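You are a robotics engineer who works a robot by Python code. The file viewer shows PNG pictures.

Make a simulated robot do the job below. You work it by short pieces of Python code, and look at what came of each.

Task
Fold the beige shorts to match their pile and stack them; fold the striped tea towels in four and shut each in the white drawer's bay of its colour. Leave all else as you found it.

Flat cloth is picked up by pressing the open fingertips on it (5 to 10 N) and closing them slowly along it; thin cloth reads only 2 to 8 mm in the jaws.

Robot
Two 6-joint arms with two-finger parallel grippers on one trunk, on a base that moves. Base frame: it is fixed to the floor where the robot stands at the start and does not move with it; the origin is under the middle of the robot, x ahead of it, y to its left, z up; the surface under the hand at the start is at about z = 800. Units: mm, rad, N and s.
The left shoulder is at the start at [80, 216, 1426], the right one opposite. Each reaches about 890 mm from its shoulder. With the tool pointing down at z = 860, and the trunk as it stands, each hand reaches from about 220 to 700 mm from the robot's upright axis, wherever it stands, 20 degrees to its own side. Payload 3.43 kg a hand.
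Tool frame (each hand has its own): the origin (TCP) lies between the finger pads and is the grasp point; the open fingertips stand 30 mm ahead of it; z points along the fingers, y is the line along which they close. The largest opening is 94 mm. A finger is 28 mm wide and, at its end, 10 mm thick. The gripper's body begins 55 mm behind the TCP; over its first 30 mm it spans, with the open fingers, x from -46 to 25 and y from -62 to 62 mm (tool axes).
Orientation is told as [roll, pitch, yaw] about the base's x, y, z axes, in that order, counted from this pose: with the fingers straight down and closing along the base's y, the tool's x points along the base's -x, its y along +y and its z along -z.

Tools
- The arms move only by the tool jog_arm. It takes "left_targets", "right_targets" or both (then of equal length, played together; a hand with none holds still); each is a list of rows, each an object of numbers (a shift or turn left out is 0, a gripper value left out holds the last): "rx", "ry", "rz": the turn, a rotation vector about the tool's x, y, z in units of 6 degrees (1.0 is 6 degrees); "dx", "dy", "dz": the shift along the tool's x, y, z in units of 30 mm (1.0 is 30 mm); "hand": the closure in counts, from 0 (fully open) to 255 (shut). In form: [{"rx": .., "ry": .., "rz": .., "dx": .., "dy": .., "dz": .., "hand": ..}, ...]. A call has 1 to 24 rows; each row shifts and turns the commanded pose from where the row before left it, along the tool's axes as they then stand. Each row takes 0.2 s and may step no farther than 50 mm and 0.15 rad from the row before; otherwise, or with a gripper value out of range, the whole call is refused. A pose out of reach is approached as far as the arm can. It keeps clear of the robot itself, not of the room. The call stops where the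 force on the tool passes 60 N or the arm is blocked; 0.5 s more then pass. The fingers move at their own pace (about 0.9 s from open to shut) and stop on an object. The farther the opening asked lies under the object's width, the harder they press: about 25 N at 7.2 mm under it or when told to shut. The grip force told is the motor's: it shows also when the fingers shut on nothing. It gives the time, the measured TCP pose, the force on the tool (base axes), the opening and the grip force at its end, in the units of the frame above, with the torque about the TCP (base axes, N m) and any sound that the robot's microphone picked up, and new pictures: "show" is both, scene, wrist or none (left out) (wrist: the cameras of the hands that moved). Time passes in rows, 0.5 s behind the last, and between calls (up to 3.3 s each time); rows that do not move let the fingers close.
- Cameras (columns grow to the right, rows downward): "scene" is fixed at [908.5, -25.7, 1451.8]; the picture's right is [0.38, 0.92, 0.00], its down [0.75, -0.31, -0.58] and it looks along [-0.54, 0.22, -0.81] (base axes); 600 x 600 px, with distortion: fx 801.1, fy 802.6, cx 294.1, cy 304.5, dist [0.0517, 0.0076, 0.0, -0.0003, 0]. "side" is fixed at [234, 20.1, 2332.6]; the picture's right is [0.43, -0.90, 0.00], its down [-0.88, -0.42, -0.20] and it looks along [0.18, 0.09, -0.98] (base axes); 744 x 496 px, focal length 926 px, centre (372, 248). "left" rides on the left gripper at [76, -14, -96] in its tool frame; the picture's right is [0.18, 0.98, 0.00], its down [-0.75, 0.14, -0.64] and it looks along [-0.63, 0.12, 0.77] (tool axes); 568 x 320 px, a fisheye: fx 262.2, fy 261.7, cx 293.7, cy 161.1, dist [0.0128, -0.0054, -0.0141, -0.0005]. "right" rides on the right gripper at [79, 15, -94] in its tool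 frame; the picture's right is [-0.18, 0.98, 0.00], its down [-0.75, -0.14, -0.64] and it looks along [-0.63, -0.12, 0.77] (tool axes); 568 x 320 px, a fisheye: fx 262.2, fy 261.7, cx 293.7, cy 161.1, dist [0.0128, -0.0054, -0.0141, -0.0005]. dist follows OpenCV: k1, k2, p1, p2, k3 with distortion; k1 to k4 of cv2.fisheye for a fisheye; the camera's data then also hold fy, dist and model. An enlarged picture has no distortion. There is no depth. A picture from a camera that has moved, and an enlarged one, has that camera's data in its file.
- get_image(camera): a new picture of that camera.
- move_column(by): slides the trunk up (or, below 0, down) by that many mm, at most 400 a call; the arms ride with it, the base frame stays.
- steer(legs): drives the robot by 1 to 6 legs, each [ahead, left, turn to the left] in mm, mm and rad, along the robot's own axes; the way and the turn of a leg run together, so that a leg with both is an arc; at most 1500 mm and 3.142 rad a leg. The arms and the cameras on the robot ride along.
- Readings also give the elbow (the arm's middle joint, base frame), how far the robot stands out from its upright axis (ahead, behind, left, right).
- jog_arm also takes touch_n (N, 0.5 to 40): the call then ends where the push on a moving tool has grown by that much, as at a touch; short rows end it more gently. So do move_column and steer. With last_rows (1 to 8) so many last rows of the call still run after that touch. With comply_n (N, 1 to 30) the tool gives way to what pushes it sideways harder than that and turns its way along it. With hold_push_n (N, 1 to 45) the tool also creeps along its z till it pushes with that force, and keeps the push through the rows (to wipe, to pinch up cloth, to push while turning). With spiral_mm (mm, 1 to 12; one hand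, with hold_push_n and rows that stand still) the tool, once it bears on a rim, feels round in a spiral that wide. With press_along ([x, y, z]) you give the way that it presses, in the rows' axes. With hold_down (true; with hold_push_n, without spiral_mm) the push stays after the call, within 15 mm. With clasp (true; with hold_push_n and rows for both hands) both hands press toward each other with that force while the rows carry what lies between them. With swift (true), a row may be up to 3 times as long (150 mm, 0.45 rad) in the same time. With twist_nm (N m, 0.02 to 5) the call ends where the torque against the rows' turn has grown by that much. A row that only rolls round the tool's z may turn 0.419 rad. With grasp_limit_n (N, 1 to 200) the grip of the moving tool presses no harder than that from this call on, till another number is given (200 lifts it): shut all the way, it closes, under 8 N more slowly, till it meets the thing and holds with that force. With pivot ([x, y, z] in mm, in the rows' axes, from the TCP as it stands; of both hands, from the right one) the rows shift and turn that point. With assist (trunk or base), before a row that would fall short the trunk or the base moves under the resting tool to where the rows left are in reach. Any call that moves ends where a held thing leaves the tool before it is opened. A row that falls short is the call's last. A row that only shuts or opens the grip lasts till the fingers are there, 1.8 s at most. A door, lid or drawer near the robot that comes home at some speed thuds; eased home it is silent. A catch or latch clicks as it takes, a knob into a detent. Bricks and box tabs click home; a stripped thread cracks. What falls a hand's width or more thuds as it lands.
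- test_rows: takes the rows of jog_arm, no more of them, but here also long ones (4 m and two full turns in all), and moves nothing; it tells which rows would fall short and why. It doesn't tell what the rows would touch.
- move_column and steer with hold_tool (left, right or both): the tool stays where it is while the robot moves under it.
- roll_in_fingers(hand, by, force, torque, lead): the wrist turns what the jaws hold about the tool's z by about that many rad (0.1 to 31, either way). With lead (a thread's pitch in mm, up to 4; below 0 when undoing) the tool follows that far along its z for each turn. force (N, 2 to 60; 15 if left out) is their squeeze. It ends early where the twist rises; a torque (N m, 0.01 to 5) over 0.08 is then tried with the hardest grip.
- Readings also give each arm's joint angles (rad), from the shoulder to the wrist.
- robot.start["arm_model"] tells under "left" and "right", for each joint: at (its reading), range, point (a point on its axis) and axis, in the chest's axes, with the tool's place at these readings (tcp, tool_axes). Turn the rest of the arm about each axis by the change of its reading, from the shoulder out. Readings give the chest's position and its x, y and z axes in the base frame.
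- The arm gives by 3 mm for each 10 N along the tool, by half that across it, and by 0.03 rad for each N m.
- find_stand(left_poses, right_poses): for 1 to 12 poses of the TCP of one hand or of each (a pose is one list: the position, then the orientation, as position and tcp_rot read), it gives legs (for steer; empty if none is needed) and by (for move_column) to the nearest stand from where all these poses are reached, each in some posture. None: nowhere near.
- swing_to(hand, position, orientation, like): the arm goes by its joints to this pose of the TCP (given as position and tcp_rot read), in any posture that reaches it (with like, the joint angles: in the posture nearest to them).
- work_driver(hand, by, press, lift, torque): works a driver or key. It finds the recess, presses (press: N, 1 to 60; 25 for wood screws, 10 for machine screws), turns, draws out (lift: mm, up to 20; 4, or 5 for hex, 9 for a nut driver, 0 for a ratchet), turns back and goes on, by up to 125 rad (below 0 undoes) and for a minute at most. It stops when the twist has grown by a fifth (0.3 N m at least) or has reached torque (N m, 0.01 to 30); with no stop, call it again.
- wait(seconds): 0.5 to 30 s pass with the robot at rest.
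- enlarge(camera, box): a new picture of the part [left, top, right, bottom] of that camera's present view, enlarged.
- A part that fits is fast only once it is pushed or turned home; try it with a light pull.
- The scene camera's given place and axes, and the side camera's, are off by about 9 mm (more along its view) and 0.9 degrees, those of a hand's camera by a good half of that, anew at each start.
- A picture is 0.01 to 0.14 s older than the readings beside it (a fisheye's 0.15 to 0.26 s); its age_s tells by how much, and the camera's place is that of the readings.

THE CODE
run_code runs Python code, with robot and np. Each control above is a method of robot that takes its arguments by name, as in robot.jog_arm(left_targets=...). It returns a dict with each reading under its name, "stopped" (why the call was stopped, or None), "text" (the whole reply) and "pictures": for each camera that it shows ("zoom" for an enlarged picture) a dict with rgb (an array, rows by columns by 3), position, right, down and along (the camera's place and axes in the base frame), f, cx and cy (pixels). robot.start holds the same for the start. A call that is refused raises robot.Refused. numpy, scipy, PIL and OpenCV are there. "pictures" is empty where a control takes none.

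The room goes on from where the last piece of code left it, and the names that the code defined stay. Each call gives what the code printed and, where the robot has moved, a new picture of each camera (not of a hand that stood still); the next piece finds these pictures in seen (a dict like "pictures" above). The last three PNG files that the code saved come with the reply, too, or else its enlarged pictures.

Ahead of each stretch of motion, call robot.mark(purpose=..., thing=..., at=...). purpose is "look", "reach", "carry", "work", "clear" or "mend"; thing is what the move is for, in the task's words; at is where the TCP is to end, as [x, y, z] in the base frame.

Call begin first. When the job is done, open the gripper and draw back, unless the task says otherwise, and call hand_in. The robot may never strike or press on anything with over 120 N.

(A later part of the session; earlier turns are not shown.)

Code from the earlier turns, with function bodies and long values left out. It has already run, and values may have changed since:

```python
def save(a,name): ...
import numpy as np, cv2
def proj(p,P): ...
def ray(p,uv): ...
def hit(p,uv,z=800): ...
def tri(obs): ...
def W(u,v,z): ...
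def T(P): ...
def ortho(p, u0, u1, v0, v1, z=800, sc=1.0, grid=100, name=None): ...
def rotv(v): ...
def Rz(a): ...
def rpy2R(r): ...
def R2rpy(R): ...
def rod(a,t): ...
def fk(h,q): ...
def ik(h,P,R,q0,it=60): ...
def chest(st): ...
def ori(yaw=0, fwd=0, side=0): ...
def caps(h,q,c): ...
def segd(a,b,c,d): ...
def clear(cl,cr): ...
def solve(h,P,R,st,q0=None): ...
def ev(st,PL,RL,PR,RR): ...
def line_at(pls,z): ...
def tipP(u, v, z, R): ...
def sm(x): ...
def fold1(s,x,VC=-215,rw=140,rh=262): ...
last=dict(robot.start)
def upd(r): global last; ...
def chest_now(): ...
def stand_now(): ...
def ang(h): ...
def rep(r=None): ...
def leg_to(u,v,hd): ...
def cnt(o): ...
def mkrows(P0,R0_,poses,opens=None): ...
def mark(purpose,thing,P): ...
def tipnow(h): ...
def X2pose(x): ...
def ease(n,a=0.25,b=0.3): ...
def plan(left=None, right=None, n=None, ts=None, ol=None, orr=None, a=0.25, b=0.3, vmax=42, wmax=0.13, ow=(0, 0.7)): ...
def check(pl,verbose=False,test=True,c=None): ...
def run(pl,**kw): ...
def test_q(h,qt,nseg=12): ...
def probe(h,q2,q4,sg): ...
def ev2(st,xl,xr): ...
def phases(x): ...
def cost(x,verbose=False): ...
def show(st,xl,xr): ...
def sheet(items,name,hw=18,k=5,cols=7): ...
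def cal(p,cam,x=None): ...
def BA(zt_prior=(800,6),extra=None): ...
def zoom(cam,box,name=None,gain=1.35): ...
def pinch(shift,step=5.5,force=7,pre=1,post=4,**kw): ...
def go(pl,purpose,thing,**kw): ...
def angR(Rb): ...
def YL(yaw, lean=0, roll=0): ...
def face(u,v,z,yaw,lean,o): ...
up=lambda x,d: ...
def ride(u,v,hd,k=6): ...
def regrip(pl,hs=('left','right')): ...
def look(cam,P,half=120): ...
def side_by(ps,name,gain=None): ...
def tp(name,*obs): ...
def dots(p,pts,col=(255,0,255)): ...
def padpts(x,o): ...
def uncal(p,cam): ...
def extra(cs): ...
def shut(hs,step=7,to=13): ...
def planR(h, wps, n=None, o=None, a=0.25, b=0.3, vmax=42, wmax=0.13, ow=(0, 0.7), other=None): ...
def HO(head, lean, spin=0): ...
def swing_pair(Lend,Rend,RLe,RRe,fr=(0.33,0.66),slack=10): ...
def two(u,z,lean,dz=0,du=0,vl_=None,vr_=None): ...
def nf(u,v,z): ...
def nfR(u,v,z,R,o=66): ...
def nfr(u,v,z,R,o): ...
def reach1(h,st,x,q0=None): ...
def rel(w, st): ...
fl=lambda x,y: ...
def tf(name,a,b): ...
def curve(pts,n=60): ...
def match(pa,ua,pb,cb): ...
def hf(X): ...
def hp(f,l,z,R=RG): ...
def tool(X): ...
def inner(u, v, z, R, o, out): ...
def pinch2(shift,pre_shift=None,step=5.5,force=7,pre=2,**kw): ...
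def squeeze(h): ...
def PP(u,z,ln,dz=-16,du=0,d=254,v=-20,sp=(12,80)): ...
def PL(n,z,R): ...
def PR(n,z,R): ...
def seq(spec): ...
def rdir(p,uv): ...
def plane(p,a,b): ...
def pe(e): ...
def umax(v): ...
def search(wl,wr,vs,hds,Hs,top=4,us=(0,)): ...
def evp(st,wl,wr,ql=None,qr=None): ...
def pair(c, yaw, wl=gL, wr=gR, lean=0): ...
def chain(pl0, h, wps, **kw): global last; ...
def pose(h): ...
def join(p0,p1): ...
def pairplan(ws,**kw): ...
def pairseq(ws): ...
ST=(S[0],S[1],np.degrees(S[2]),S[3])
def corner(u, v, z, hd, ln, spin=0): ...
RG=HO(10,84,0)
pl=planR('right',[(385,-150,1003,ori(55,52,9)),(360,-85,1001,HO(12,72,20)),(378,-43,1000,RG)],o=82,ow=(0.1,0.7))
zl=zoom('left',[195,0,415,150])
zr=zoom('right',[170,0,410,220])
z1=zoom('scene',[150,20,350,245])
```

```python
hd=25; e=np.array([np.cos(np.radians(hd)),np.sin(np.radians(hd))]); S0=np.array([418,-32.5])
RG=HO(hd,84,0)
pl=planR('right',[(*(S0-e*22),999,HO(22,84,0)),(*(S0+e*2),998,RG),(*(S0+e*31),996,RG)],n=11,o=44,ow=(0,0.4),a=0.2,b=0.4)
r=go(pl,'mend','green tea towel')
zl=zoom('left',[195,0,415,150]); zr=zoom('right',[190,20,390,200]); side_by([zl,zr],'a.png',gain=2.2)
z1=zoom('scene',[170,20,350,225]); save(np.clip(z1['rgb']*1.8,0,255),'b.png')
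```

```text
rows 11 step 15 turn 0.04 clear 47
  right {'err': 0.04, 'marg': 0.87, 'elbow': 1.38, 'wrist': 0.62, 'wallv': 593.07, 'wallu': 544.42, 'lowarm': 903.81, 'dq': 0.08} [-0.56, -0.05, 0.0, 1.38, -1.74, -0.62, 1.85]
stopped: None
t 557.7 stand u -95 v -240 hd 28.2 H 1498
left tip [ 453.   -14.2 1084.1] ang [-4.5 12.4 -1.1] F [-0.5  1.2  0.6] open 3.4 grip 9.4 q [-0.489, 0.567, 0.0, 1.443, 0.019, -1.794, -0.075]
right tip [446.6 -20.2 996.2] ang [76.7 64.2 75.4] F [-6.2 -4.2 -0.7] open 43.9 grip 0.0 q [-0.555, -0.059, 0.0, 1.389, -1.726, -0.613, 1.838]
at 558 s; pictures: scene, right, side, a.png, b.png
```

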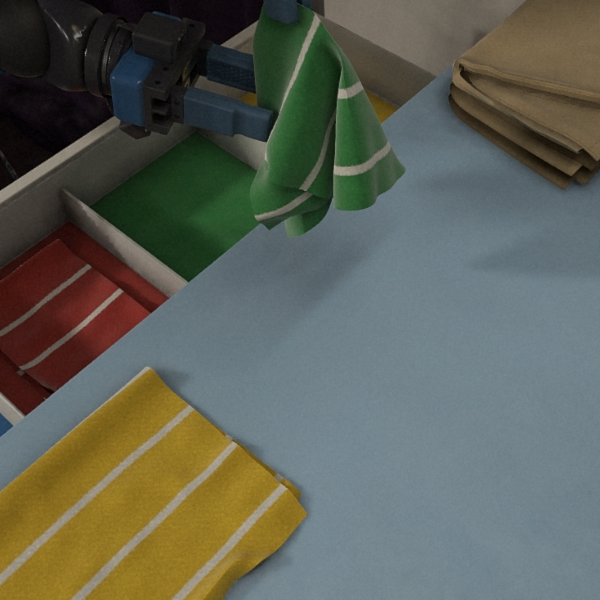

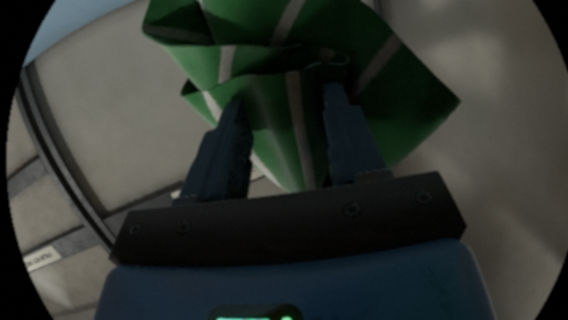

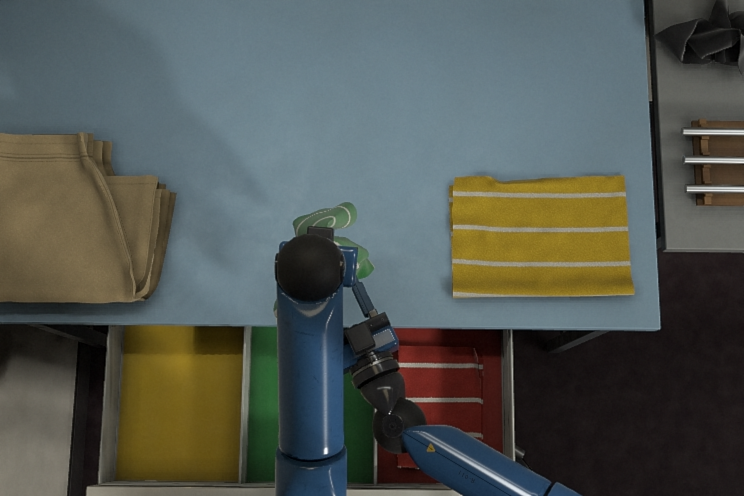

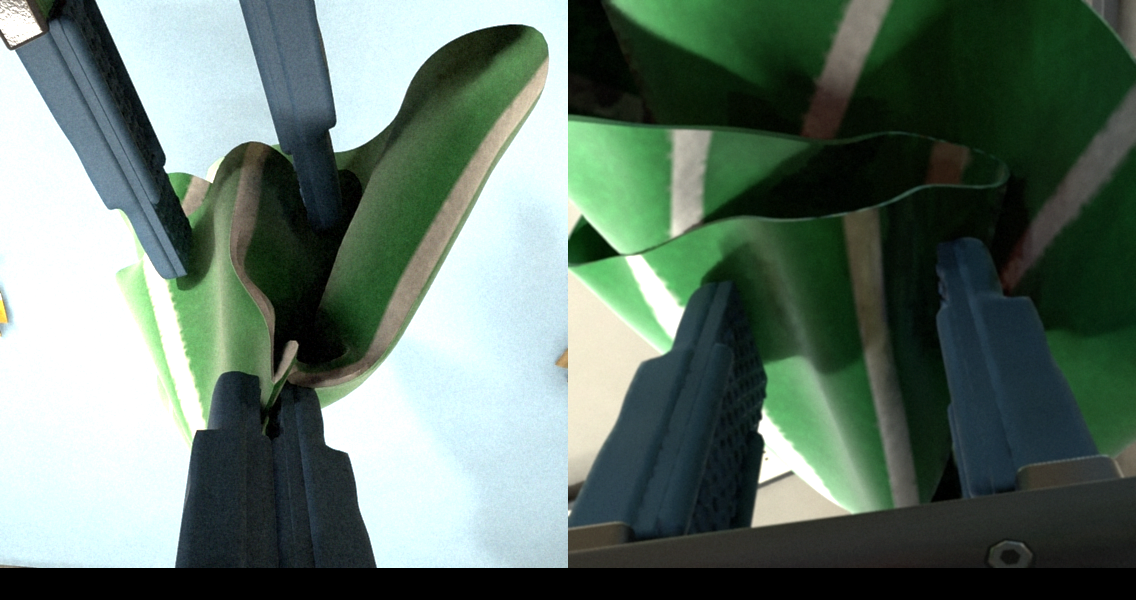

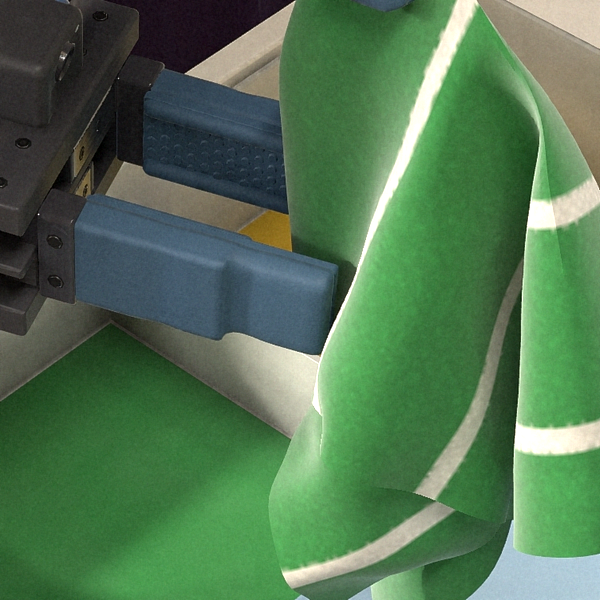

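```python
t0=tipnow('right')[:3]; n_=np.array([-e[1],e[0]]); RG=pose('right')[1]
ws=[]
for f,o in zip((0.1,0.3,0.5,0.7,0.9,1,1),(38,31,24,18,13,None,None)):
    ws.append((*(t0[:2]+e*7*f+n_*5*f),t0[2],RG,o))
pl=seq({'right':ws}); r=go(pl,'mend','green tea towel')
zl=zoom('left',[215,0,375,120]); zr=zoom('right',[210,30,370,170]); side_by([zl,zr],'a.png',gain=2.4)
z1=zoom('scene',[190,40,330,200]); save(np.clip(z1['rgb']*1.8,0,255),'b.png')
```

```text
rows 7 step 2 turn 0.00 clear 46
  right {'err': 0.01, 'marg': 1.1, 'elbow': 1.36, 'wrist': 0.61, 'wallv': 591.27, 'wallu': 539.64, 'lowarm': 904.75, 'dq': 0.01} [-0.55, -0.03, 0.0, 1.36, -1.73, -0.61, 1.84]
stopped: None
t 560.6 stand u -95 v -240 hd 28.2 H 1498
left tip [ 452.9  -14.2 1084.1] ang [-4.5 12.4 -1.1] F [-0.4  1.2  0.5] open 3.4 grip 9.7 q [-0.489, 0.567, 0.0, 1.443, 0.019, -1.794, -0.075]
right tip [450.6 -12.5 996.8] ang [76.4 64.2 75.2] F [-5.6 -4.9 -0.8] open 13.0 grip 0.2 q [-0.555, -0.035, 0.0, 1.365, -1.721, -0.614, 1.834]
at 561 s; pictures: scene, right, side, a.png, b.png
```

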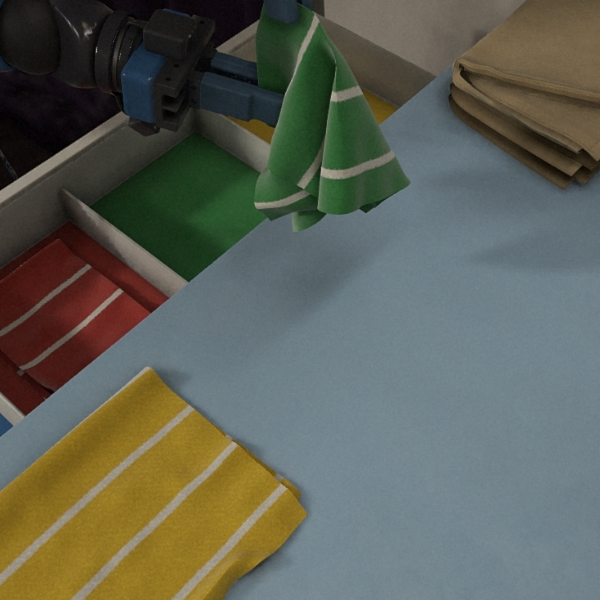

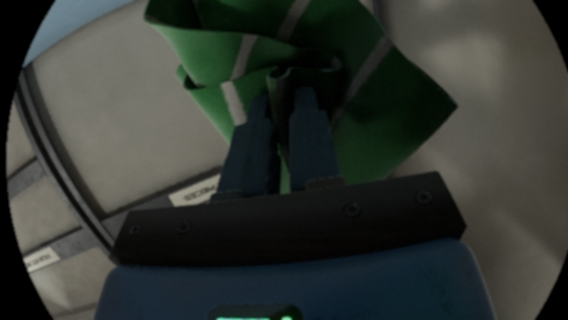

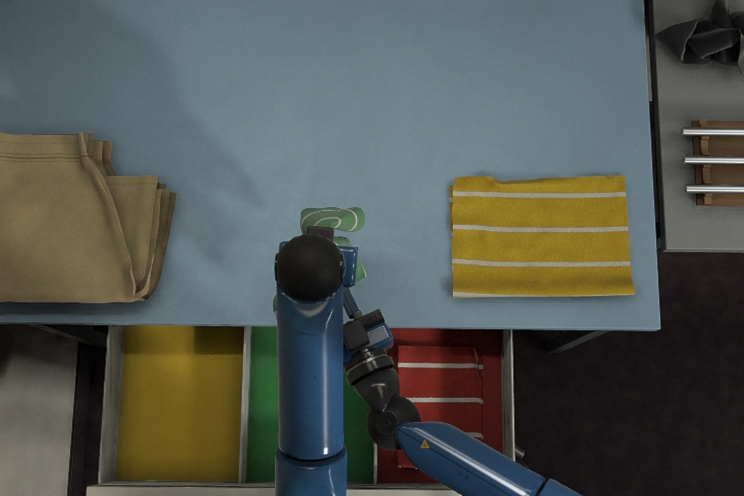

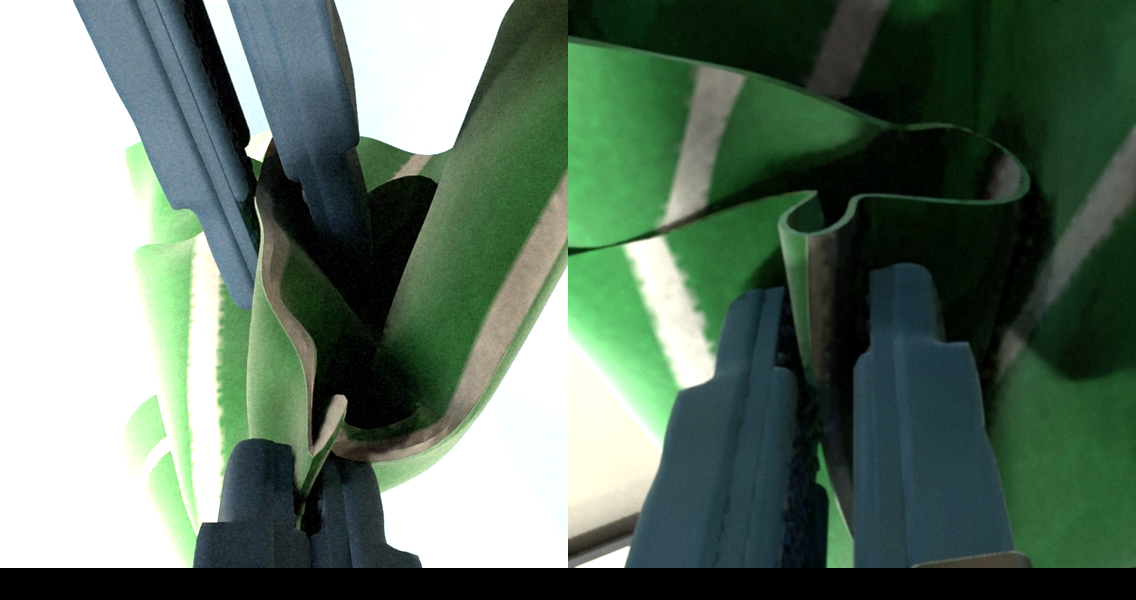

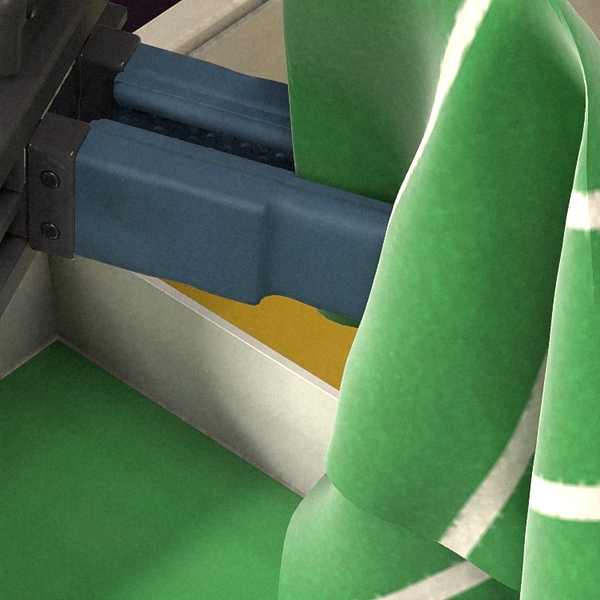

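```python
r=upd(robot.jog_arm(right_targets=[{'hand':255}])); print(last['right_opening'],last['right_grip_force'])
if last['right_grip_force']<16 or last['right_opening']>8: squeeze('right')
rep()
zl=zoom('left',[215,0,375,120]); zr=zoom('right',[230,40,340,150]); side_by([zl,zr],'a.png',gain=2.8)
```

```text
6.0 24.9
t 561.7 stand u -95 v -241 hd 28.2 H 1498
left tip [ 452.9  -14.6 1084.1] ang [-4.5 12.3 -1.1] F [-0.2  1.2  0.8] open 3.4 grip 10.1 q [-0.489, 0.567, 0.0, 1.443, 0.019, -1.794, -0.075]
right tip [451.  -13.  996.3] ang [75.9 64.5 74.7] F [-3.3 -7.7  0.9] open 6.0 grip 24.9 q [-0.559, -0.033, 0.0, 1.363, -1.714, -0.621, 1.831]
at 562 s; pictures: scene, right, side, a.png
```

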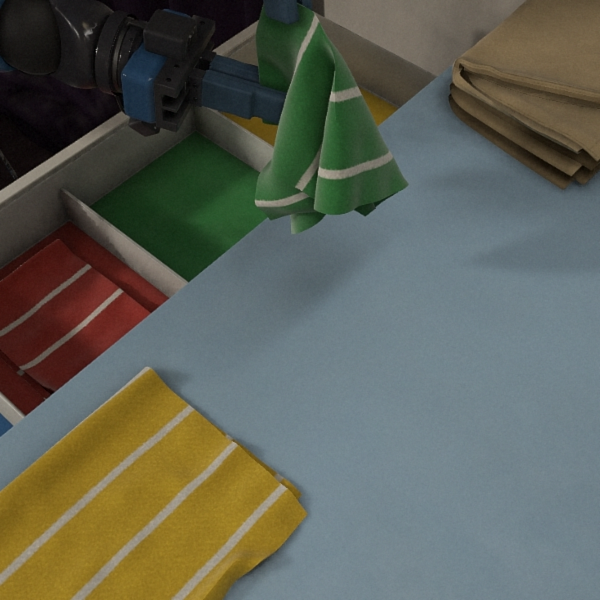

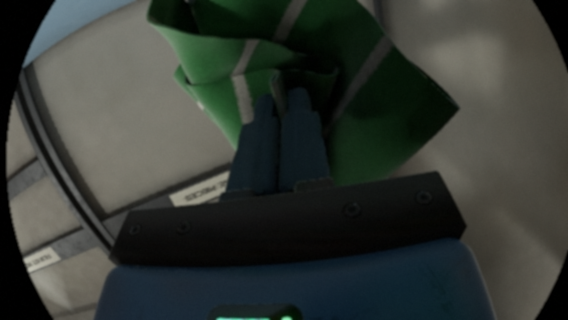

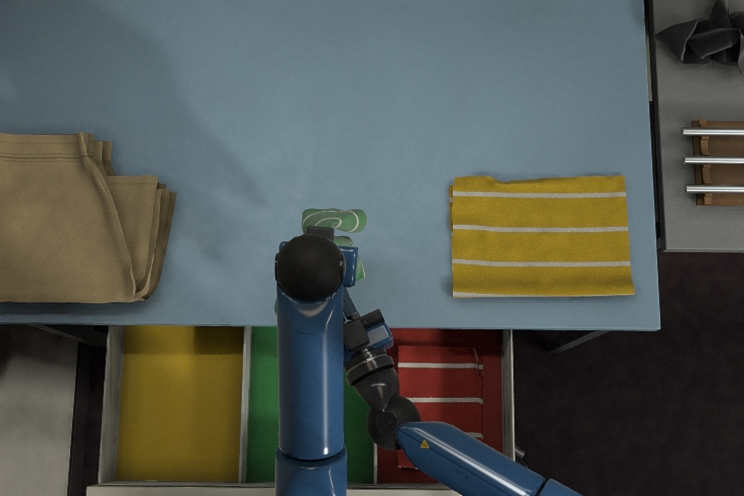

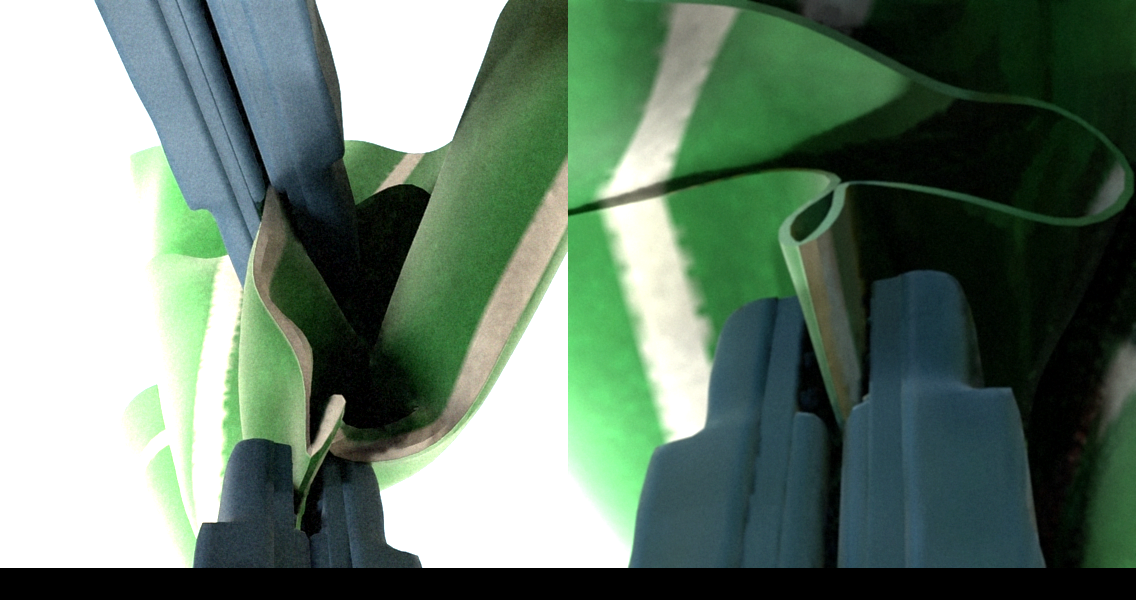

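```python
tl=tipnow('left')[:3]; RL0=pose('left')[1]
plA=planR('right',[(446,-68,1018,HO(20,78,45)),(446,-108,1070,HO(14,68,95))],a=0.25,b=0.15,other=('left',[(453,-13,1086,RL0),(453,-12,1090,HO(-4.5,14,0))],None))
check(plA)
print([round(np.linalg.norm((a[0]+30*a[1][:,2])-(b[0]+30*b[1][:,2]))) for a,b in zip(plA['poses']['left'],plA['poses']['right'])])
plB=chain(plA,'right',[(446,-118,1090,HO(12,66,108)),(446,-122,1135,HO(6,62,135)),(440,-118,1180,HO(-4,57,165)),(435,-112,1195,HO(-10,55,180))],a=0.1,
   other=('left',[(450,20,1100,HO(-6,20,0)),(410,60,1060,HO(-25,40,5)),(345,25,985,HO(-36,65,3)),(315,-35,945,HO(-35,80,0))],44),ow=(0,0.2))
pl=join(plA,plB); print(plA['n'],plB['n'])
check(pl,verbose=True)
```

```text
rows 15 step 11 turn 0.13 clear 37
  right {'err': 0.03, 'marg': 0.6, 'elbow': 1.37, 'wrist': 0.62, 'wallv': 592.6, 'wallu': 539.8, 'lowarm': 905.91, 'dq': 0.22} [-0.48, -0.21, 0.0, 1.96, -0.9, -0.92, -0.68]
  left {'err': 0.0, 'marg': 0.21, 'elbow': 1.44, 'wrist': 1.79, 'wallv': 540.67, 'wallu': 524.44, 'lowarm': 1151.27, 'dq': 0.01} [-0.48, 0.55, 0.0, 1.48, 0.02, -1.79, -0.08]
  test: every row is in reach
[88, 87, 86, 86, 86, 86, 87, 88, 90, 91, 92, 94, 96, 98, 98]
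15 15
0 45 {'left': [-0.49, 0.57, 0.0, 1.44, 0.02, -1.79, -0.07], 'right': [-0.56, -0.04, 0.0, 1.37, -1.7, -0.62, 1.79]}
1 45 {'left': [-0.49, 0.57, 0.0, 1.44, 0.02, -1.79, -0.07], 'right': [-0.55, -0.05, 0.0, 1.4, -1.66, -0.62, 1.68]}
2 44 {'left': [-0.49, 0.57, 0.0, 1.44, 0.02, -1.79, -0.08], 'right': [-0.55, -0.08, 0.0, 1.44, -1.61, -0.62, 1.52]}
3 44 {'left': [-0.49, 0.57, 0.0, 1.44, 0.02, -1.8, -0.08], 'right': [-0.54, -0.1, 0.0, 1.49, -1.55, -0.63, 1.33]}
4 44 {'left': [-0.49, 0.57, 0.0, 1.44, 0.02, -1.8, -0.08], 'right': [-0.54, -0.12, 0.0, 1.53, -1.5, -0.64, 1.14]}
5 45 {'left': [-0.49, 0.57, 0.0, 1.44, 0.02, -1.8, -0.08], 'right': [-0.53, -0.14, 0.0, 1.57, -1.45, -0.65, 0.96]}
6 45 {'left': [-0.48, 0.57, 0.0, 1.44, 0.02, -1.8, -0.08], 'right': [-0.53, -0.16, 0.0, 1.62, -1.39, -0.66, 0.77]}
7 46 {'left': [-0.48, 0.57, 0.0, 1.45, 0.02, -1.8, -0.08], 'right': [-0.52, -0.17, 0.0, 1.66, -1.32, -0.67, 0.57]}
8 46 {'left': [-0.48, 0.57, 0.0, 1.45, 0.02, -1.8, -0.08], 'right': [-0.51, -0.19, 0.0, 1.71, -1.24, -0.69, 0.36]}
9 46 {'left': [-0.48, 0.56, 0.0, 1.45, 0.02, -1.8, -0.08], 'right': [-0.5, -0.2, 0.0, 1.77, -1.15, -0.71, 0.14]}
10 47 {'left': [-0.48, 0.56, 0.0, 1.46, 0.02, -1.79, -0.08], 'right': [-0.49, -0.21, 0.0, 1.82, -1.07, -0.75, -0.07]}
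11 47 {'left': [-0.48, 0.56, 0.0, 1.47, 0.02, -1.79, -0.08], 'right': [-0.49, -0.21, 0.0, 1.87, -1.0, -0.79, -0.28]}
12 45 {'left': [-0.48, 0.56, 0.0, 1.47, 0.02, -1.79, -0.08], 'right': [-0.48, -0.21, 0.0, 1.92, -0.94, -0.85, -0.47]}
13 39 {'left': [-0.48, 0.55, 0.0, 1.48, 0.02, -1.79, -0.08], 'right': [-0.48, -0.21, 0.0, 1.95, -0.91, -0.9, -0.63]}
14 37 {'left': [-0.48, 0.55, 0.0, 1.48, 0.02, -1.79, -0.08], 'right': [-0.48, -0.21, 0.0, 1.96, -0.9, -0.92, -0.68]}
15 41 {'left': [-0.46, 0.54, 0.0, 1.51, 0.03, -1.78, -0.1], 'right': [-0.48, -0.21, 0.0, 1.99, -0.88, -0.94, -0.76]}
16 48 {'left': [-0.43, 0.52, 0.0, 1.56, 0.05, -1.76, -0.14], 'right': [-0.47, -0.21, 0.0, 2.03, -0.85, -0.98, -0.91]}
17 48 {'left': [-0.39, 0.47, 0.0, 1.63, 0.09, -1.72, -0.19], 'right': [-0.48, -0.19, 0.0, 2.06, -0.82, -1.04, -1.06]}
18 50 {'left': [-0.34, 0.4, 0.0, 1.69, 0.16, -1.65, -0.28], 'right': [-0.48, -0.18, 0.0, 2.09, -0.81, -1.11, -1.2]}
19 59 {'left': [-0.27, 0.32, 0.0, 1.73, 0.26, -1.57, -0.39], 'right': [-0.49, -0.15, 0.0, 2.12, -0.8, -1.17, -1.34]}
20 75 {'left': [-0.2, 0.25, 0.0, 1.75, 0.39, -1.48, -0.53], 'right': [-0.5, -0.13, 0.0, 2.14, -0.8, -1.25, -1.48]}
21 94 {'left': [-0.13, 0.19, 0.0, 1.74, 0.53, -1.4, -0.69], 'right': [-0.51, -0.09, 0.0, 2.16, -0.8, -1.32, -1.61]}
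22 114 {'left': [-0.08, 0.13, 0.0, 1.72, 0.68, -1.33, -0.85], 'right': [-0.52, -0.05, 0.0, 2.17, -0.81, -1.4, -1.75]}
23 135 {'left': [-0.03, 0.07, 0.0, 1.68, 0.82, -1.27, -1.02], 'right': [-0.53, -0.01, 0.0, 2.18, -0.82, -1.48, -1.87]}
24 158 {'left': [-0.0, 0.01, 0.0, 1.63, 0.97, -1.21, -1.19], 'right': [-0.54, 0.03, 0.0, 2.18, -0.84, -1.56, -1.99]}
25 181 {'left': [0.01, -0.03, 0.0, 1.56, 1.12, -1.15, -1.37], 'right': [-0.56, 0.07, 0.0, 2.17, -0.86, -1.63, -2.1]}
26 201 {'left': [-0.01, -0.07, 0.0, 1.48, 1.28, -1.08, -1.56], 'right': [-0.57, 0.11, 0.0, 2.16, -0.88, -1.68, -2.2]}
27 220 {'left': [-0.04, -0.11, 0.0, 1.41, 1.44, -1.03, -1.73], 'right': [-0.58, 0.14, 0.0, 2.15, -0.9, -1.73, -2.27]}
28 222 {'left': [-0.07, -0.12, 0.0, 1.35, 1.55, -1.01, -1.85], 'right': [-0.58, 0.15, 0.0, 2.14, -0.91, -1.75, -2.32]}
29 220 {'left': [-0.08, -0.12, 0.0, 1.33, 1.6, -1.0, -1.9], 'right': [-0.59, 0.16, 0.0, 2.14, -0.92, -1.76, -2.33]}
rows 30 step 29 turn 0.13 clear 37
  left {'err': 0.05, 'marg': 0.21, 'elbow': 1.33, 'wrist': 1.0, 'wallv': 404.5, 'wallu': 524.44, 'lowarm': 862.41, 'dq': 0.18} [-0.08, -0.12, 0.0, 1.33, 1.6, -1.0, -1.9]
  right {'err': 0.03, 'marg': 0.24, 'elbow': 1.37, 'wrist': 0.62, 'wallv': 592.6, 'wallu': 539.8, 'lowarm': 905.91, 'dq': 0.22} [-0.59, 0.16, 0.0, 2.14, -0.92, -1.76, -2.33]
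at 565 s; pictures: scene, side
```

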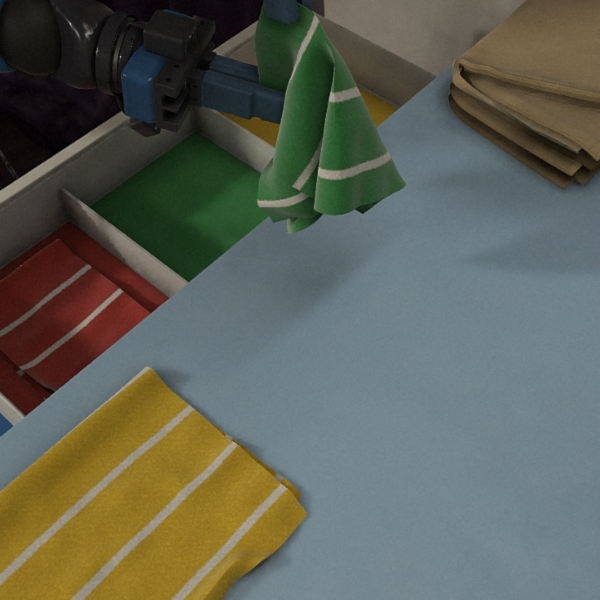

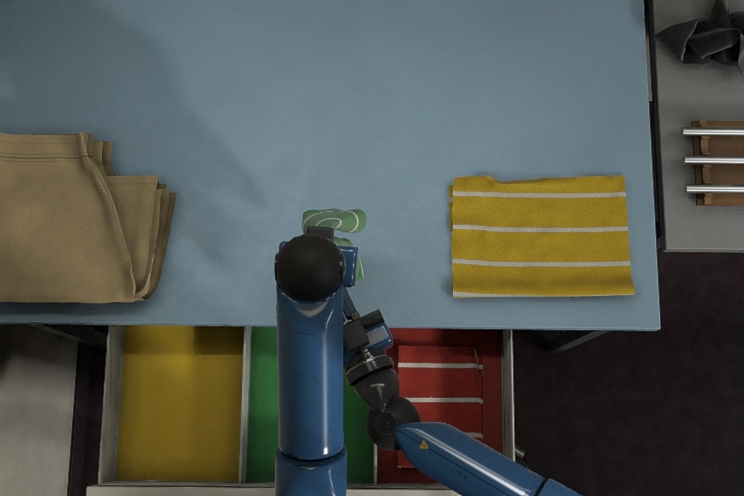

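```python
plA['rows']['left'][-2]['hand']=int(cnt(30))
for r_ in plB['rows']['left']:
    if 'hand' in r_: r_['hand']=min(r_['hand'],174)
r=go(plA,'mend','green tea towel',at='right')
if r and not r['stopped']:
    plB=planR('right',[(446,-118,1090,HO(12,66,108)),(446,-122,1135,HO(6,62,135)),(440,-118,1180,HO(-4,57,165)),(435,-112,1195,HO(-10,55,180))],a=0.1,
       other=('left',[(450,20,1100,HO(-6,20,0)),(410,60,1060,HO(-25,40,5)),(345,25,985,HO(-36,65,3)),(315,-35,945,HO(-35,80,0))],48),ow=(0,0.4))
    for r_ in plB['rows']['left']:
        if 'hand' in r_: r_['hand']=min(r_['hand'],174)
    r=go(plB,'mend','green tea towel',at='left')
pl_=cal(robot.get_image(camera='left')['pictures']['left'],'left'); pr_=cal(robot.get_image(camera='right')['pictures']['right'],'right')
z1=zoom('scene',[120,0,420,330]); save(np.clip(z1['rgb']*1.7,0,255),'b.png')
```

```text
rows 15 step 11 turn 0.13 clear 37
  right {'err': 0.03, 'marg': 0.6, 'elbow': 1.37, 'wrist': 0.62, 'wallv': 592.6, 'wallu': 539.8, 'lowarm': 905.91, 'dq': 0.22} [-0.48, -0.21, 0.0, 1.96, -0.9, -0.92, -0.68]
  left {'err': 0.0, 'marg': 0.21, 'elbow': 1.44, 'wrist': 1.79, 'wallv': 540.67, 'wallu': 524.44, 'lowarm': 1151.27, 'dq': 0.01} [-0.48, 0.55, 0.0, 1.48, 0.02, -1.79, -0.08]
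stopped: None
t 572.5 stand u -95 v -240 hd 28.2 H 1498
left tip [ 453.2  -11.4 1090. ] ang [-4.6 13.5 -1. ] F [-1.3  1.7  0.6] open 30.7 grip 0.0 q [-0.483, 0.56, 0.0, 1.471, 0.019, -1.796, -0.08]
right tip [ 445.4 -107.3 1070.3] ang [129.4  64.6  31.7] F [-5.  -4.5  0.5] open 6.2 grip 25.0 q [-0.487, -0.211, 0.0, 1.962, -0.913, -0.909, -0.668]
rows 15 step 29 turn 0.12 clear 43
  right {'err': 0.02, 'marg': 0.24, 'elbow': 1.98, 'wrist': 0.93, 'wallv': 626.37, 'wallu': 544.21, 'lowarm': 1042.22, 'dq': 0.16} [-0.59, 0.16, 0.0, 2.14, -0.92, -1.76, -2.33]
  left {'err': 0.05, 'marg': 0.22, 'elbow': 1.33, 'wrist': 1.0, 'wallv': 404.51, 'wallu': 527.31, 'lowarm': 862.41, 'dq': 0.18} [-0.08, -0.12, 0.0, 1.33, 1.6, -1.0, -1.9]
stopped: None
t 576.1 stand u -95 v -240 hd 28.2 H 1498
left tip [315.3 -35.1 944. ] ang [-76.3  53.9 -73.2] F [ 0.6  1.4 -0.1] open 47.8 grip 0.1 q [-0.082, -0.122, 0.0, 1.323, 1.606, -0.997, -1.904]
right tip [ 435.4 -112.3 1194.7] ang [162.9  53.8 -14. ] F [-1.3 -3.6 -0.8] open 6.2 grip 24.8 q [-0.585, 0.159, 0.0, 2.14, -0.915, -1.763, -2.335]
at 576 s; pictures: scene, right, left, side, b.png
```

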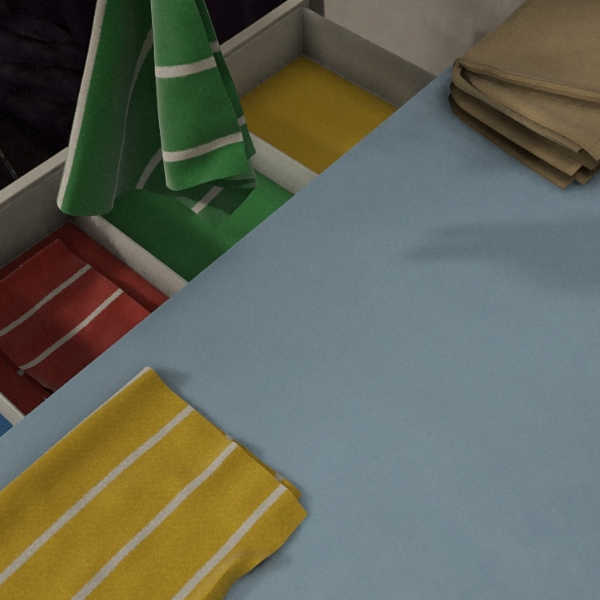

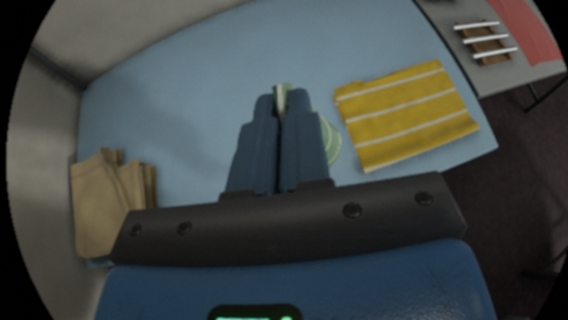

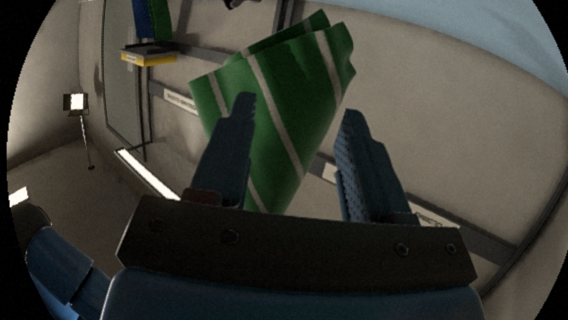

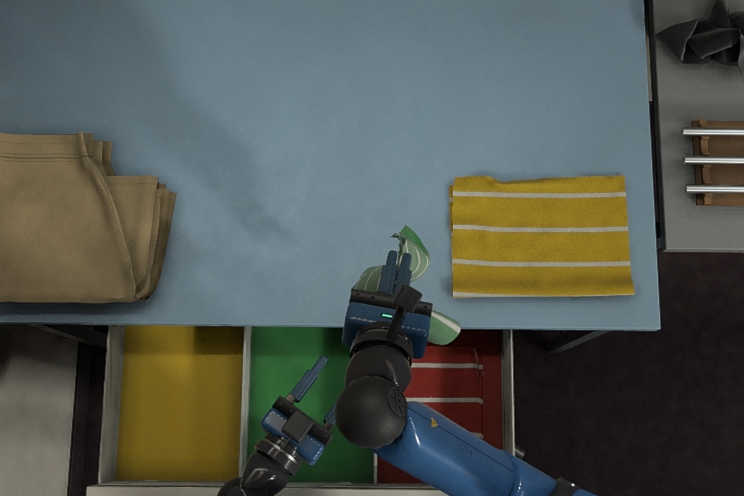

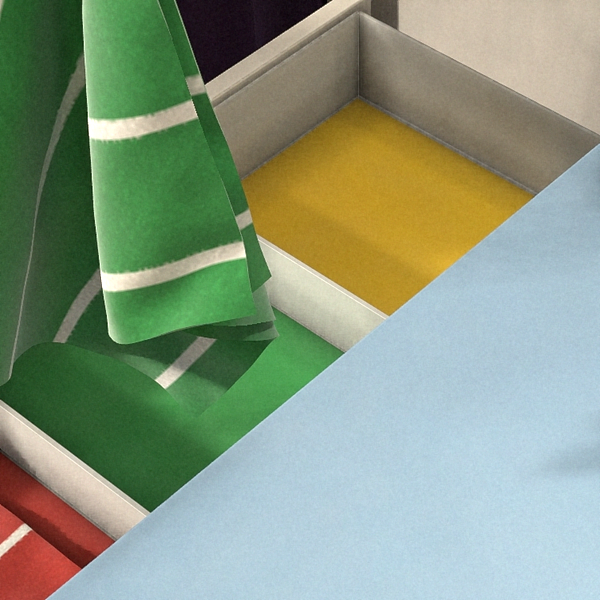

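```python
z1=zoom('scene',[40,120,170,240]); z2=zoom('side',[400,285,480,365]); zl=zoom('left',[165,30,285,160])
side_by([z1,zl],'a.png',gain=2.2); save(np.clip(z2['rgb']*1.5,0,255),'b.png'); print(z1['rgb'].shape,zl['rgb'].shape)
```

```text
(600, 600, 3) (568, 568, 3)
at 580 s; pictures: a.png, b.png
```

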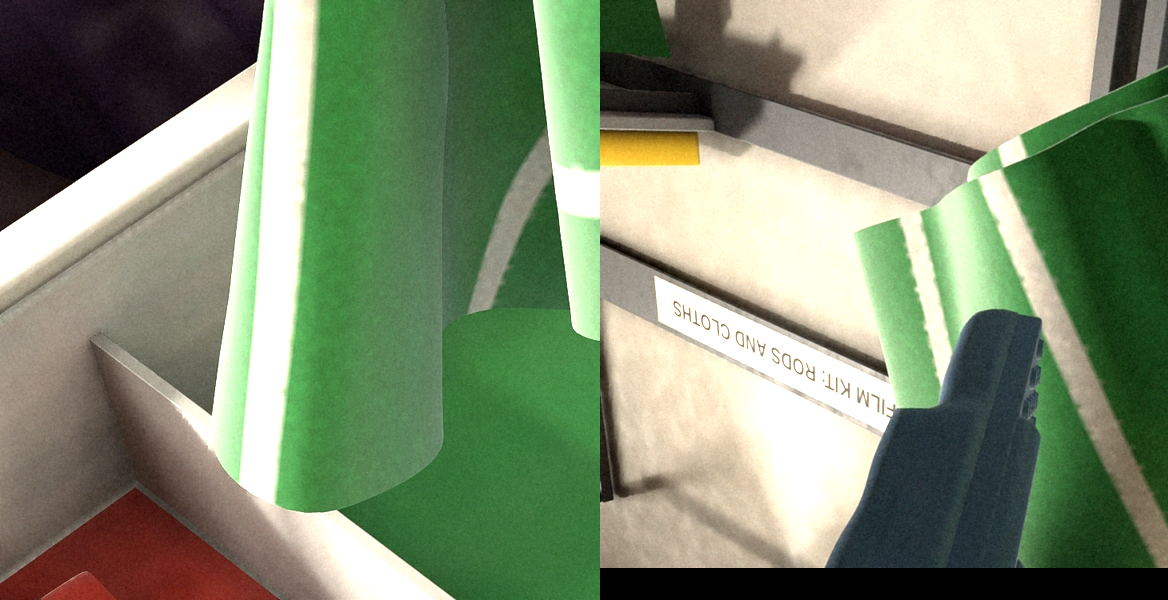

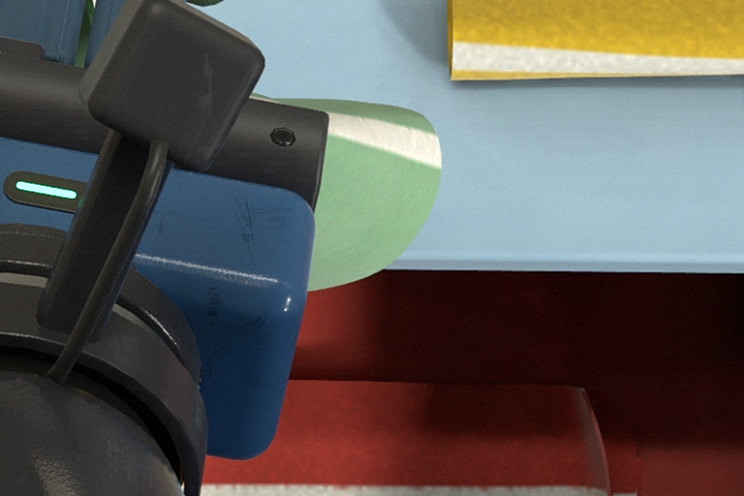

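```python
E=tp('stripe end',(z1,(257,496)),(z2,(440,150)))
tp('lobe far side',(z1,(335,511)),(z2,(400,108)))
tp('stripe1',(zl,(912-600,214)),(z2,(330,288)))
for z in (925,): 
    for uv in [(440,150),(425,220),(385,268),(310,290),(400,108),(340,100)]: print(uv,T(hit(z2,uv,E[2])))
    print('scene rim',[T(hit(z1,uv,E[2])).round(0).tolist() for uv in [(218,455),(257,496),(320,512),(400,485),(441,445)]])
print('stripe up',T(hit(z1,(305,0),1010)),T(hit(z2,(330,124),E[2]+50)))
rep()
```

```text
stripe end [ 404.4 -198.   964.9] [0.7, 0.7]
lobe far side [ 414.7 -189.3  961.3] [0.2, 0.2]
stripe1 [ 377.2 -169.6  947.4] [5.8, 5.8]
(440, 150) [ 404.1 -198.6  964.9]
(425, 220) [ 387.4 -194.9  964.9]
(385, 268) [ 375.9 -185.4  964.9]
(310, 290) [ 370.5 -167.7  964.9]
(400, 108) [ 414.1 -189.2  964.9]
(340, 100) [ 415.8 -174.9  964.9]
scene rim [[392.0, -196.0, 965.0], [405.0, -197.0, 965.0], [416.0, -193.0, 965.0], [422.0, -179.0, 965.0], [420.0, -168.0, 965.0]]
stripe up [ 359.2 -135.7 1010. ] [ 403.1 -169.1 1014.9]
t 576.1 stand u -95 v -240 hd 28.2 H 1498
left tip [315.3 -35.1 944. ] ang [-76.3  53.9 -73.2] F [ 0.6  1.4 -0.1] open 47.8 grip 0.1 q [-0.082, -0.122, 0.0, 1.323, 1.606, -0.997, -1.904]
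right tip [ 435.4 -112.3 1194.7] ang [162.9  53.8 -14. ] F [-1.3 -3.6 -0.8] open 6.2 grip 24.8 q [-0.585, 0.159, 0.0, 2.14, -0.915, -1.763, -2.335]
at 580 s; pictures: none, as the robot has not moved
```

```python
qr=np.array(last['right_joint angles'])
for tip in [(500,-90,1160),(540,-110,1160),(520,-160,1160)]:
    for fw,sd in [(25,0),(25,-15),(30,-30),(35,-20),(35,-35),(20,-30)]:
        R=ori(85,fw,sd); q,e_,m,low=reach1('right',(*ST[:3],1498),(*tip,R),np.array([-0.2,0.3,0,1.8,-0.5,-1.8,-1.0]))
        print(tip,fw,sd,round(e_,1),round(float(m),2),np.round(q,2).tolist())
z3=zoom('scene',[130,130,290,250]); zl2=zoom('left',[280,0,380,100]); side_by([z3,zl2],'a.png',gain=2.0)
```

```text
(500, -90, 1160) 25 0 0.0 0.04 [-0.26, 0.43, 0.0, 1.89, -0.32, -1.97, -0.91]
(500, -90, 1160) 25 -15 0.0 -0.03 [-0.34, 0.51, 0.0, 1.72, -0.56, -2.04, -1.01]
(500, -90, 1160) 30 -30 0.0 -0.0 [-0.43, 0.53, 0.0, 1.58, -0.82, -2.01, -1.1]
(500, -90, 1160) 35 -20 0.0 0.09 [-0.41, 0.44, 0.0, 1.75, -0.73, -1.92, -1.04]
(500, -90, 1160) 35 -35 0.0 0.06 [-0.47, 0.5, 0.0, 1.57, -0.92, -1.95, -1.14]
(500, -90, 1160) 20 -30 0.0 -0.12 [-0.39, 0.63, 0.0, 1.46, -0.72, -2.13, -1.08]
(540, -110, 1160) 25 0 0.0 0.08 [-0.17, 0.47, 0.0, 1.82, -0.28, -1.92, -0.97]
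(540, -110, 1160) 25 -15 0.0 0.03 [-0.26, 0.54, 0.0, 1.66, -0.53, -1.98, -1.06]
(540, -110, 1160) 30 -30 0.0 0.06 [-0.35, 0.56, 0.0, 1.54, -0.79, -1.94, -1.15]
(540, -110, 1160) 35 -20 0.0 0.15 [-0.32, 0.47, 0.0, 1.71, -0.69, -1.86, -1.09]
(540, -110, 1160) 35 -35 0.0 0.13 [-0.38, 0.52, 0.0, 1.53, -0.89, -1.88, -1.17]
(540, -110, 1160) 20 -30 0.0 -0.05 [-0.31, 0.66, 0.0, 1.4, -0.71, -2.06, -1.12]
(520, -160, 1160) 25 0 0.0 0.03 [-0.1, 0.37, 0.0, 1.99, -0.26, -1.98, -1.04]
(520, -160, 1160) 25 -15 0.0 -0.03 [-0.2, 0.43, 0.0, 1.86, -0.53, -2.03, -1.15]
(520, -160, 1160) 30 -30 0.0 0.03 [-0.31, 0.43, 0.0, 1.75, -0.8, -1.98, -1.24]
(520, -160, 1160) 35 -20 0.0 0.12 [-0.28, 0.35, 0.0, 1.9, -0.68, -1.89, -1.17]
(520, -160, 1160) 35 -35 0.0 0.1 [-0.35, 0.39, 0.0, 1.75, -0.9, -1.91, -1.26]
(520, -160, 1160) 20 -30 0.0 -0.11 [-0.27, 0.53, 0.0, 1.64, -0.74, -2.11, -1.23]
at 584 s; pictures: a.png
```

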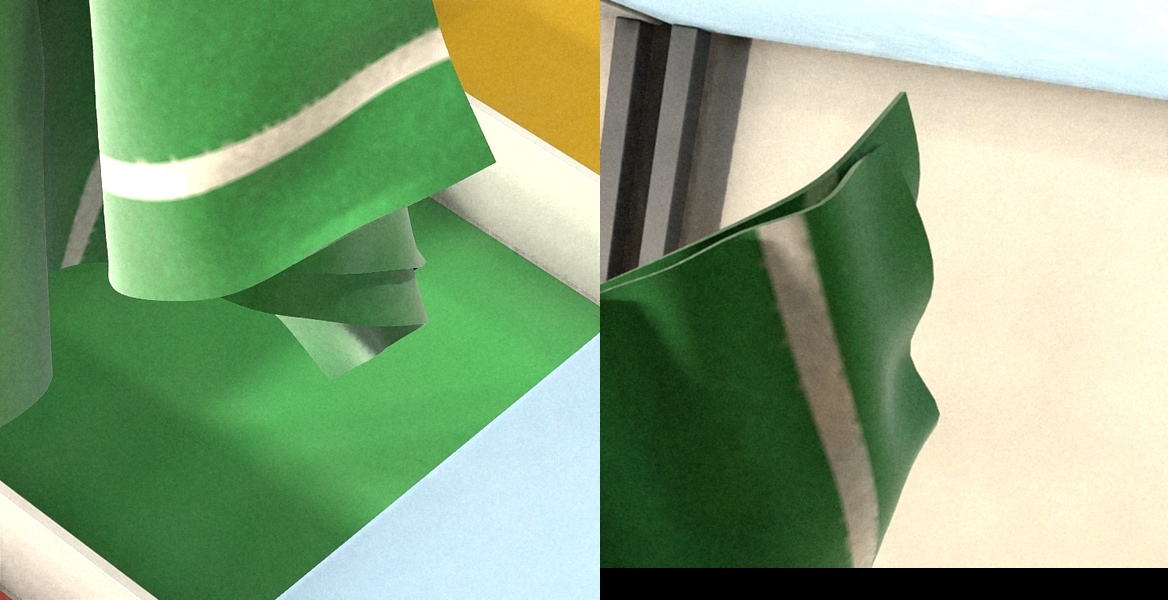

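```python
pl=planR('right',[(505,-90,1160,ori(82,37,-22))],wmax=0.11)
r=go(pl,'mend','green tea towel')
z1=zoom('scene',[120,0,420,330]); save(np.clip(z1['rgb']*1.7,0,255),'b.png')
pl_=cal(robot.get_image(camera='left')['pictures']['left'],'left'); save(np.clip(pl_['rgb']*1.8,0,255),'a.png')
```

```text
rows 16 step 7 turn 0.10 clear 198
  right {'err': 0.01, 'marg': 0.12, 'elbow': 1.73, 'wrist': 1.76, 'wallv': 580.72, 'wallu': 481.03, 'lowarm': 1094.74, 'dq': 0.1} [-0.42, 0.44, 0.0, 1.73, -0.77, -1.89, -1.0]
stopped: None
t 590.7 stand u -95 v -240 hd 28.2 H 1498
left tip [315.6 -35.1 944.2] ang [-76.3  53.9 -73.2] F [ 0.7  1.3 -0.3] open 47.8 grip 0.1 q [-0.082, -0.122, 0.0, 1.323, 1.604, -0.998, -1.902]
right tip [ 505.3  -89.3 1159.9] ang [ 82.3  36.9 -21.9] F [-1.  -0.7 -0.6] open 6.2 grip 25.3 q [-0.422, 0.44, 0.0, 1.731, -0.764, -1.89, -1.007]
at 591 s; pictures: scene, right, side, b.png, a.png
```

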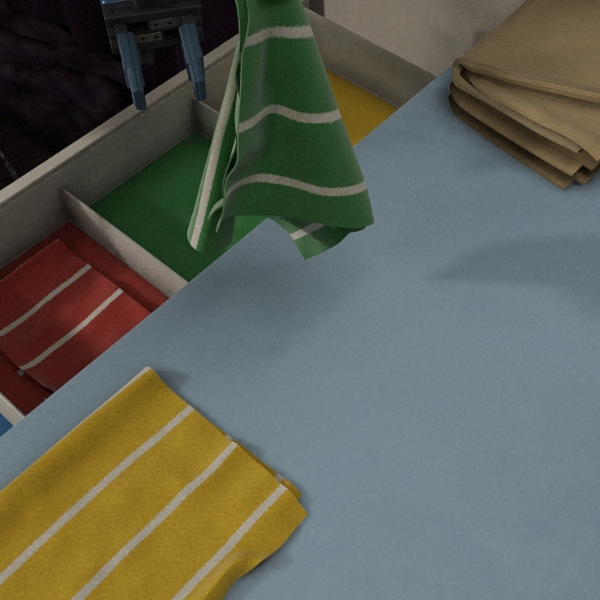

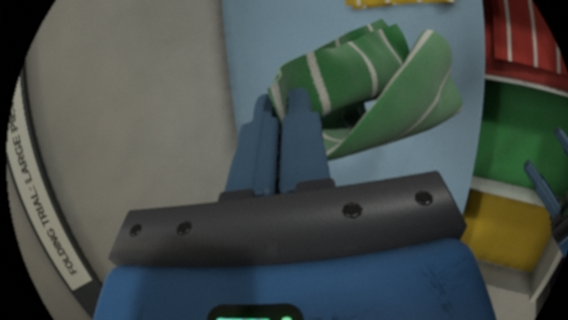

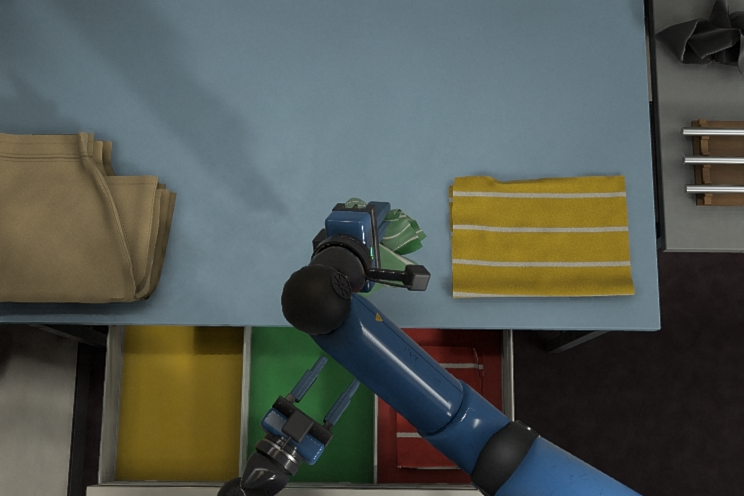

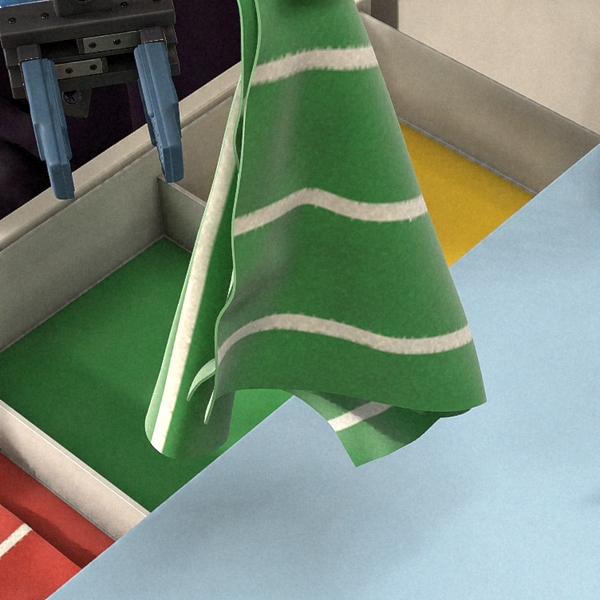

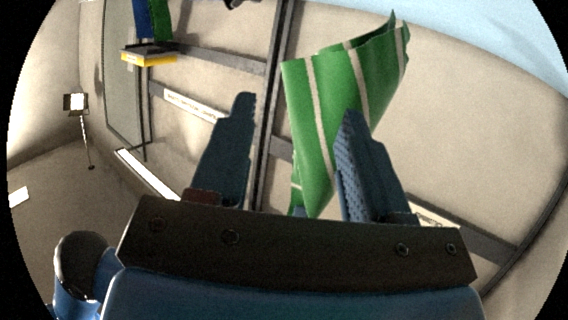

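```python
z1=zoom('scene',[160,160,270,270]); zr=zoom('right',[380,10,480,120]); side_by([z1,zr],'a.png',gain=1.9); print(zr['rgb'].shape)
```

```text
(568, 568, 3)
at 595 s; pictures: a.png
```

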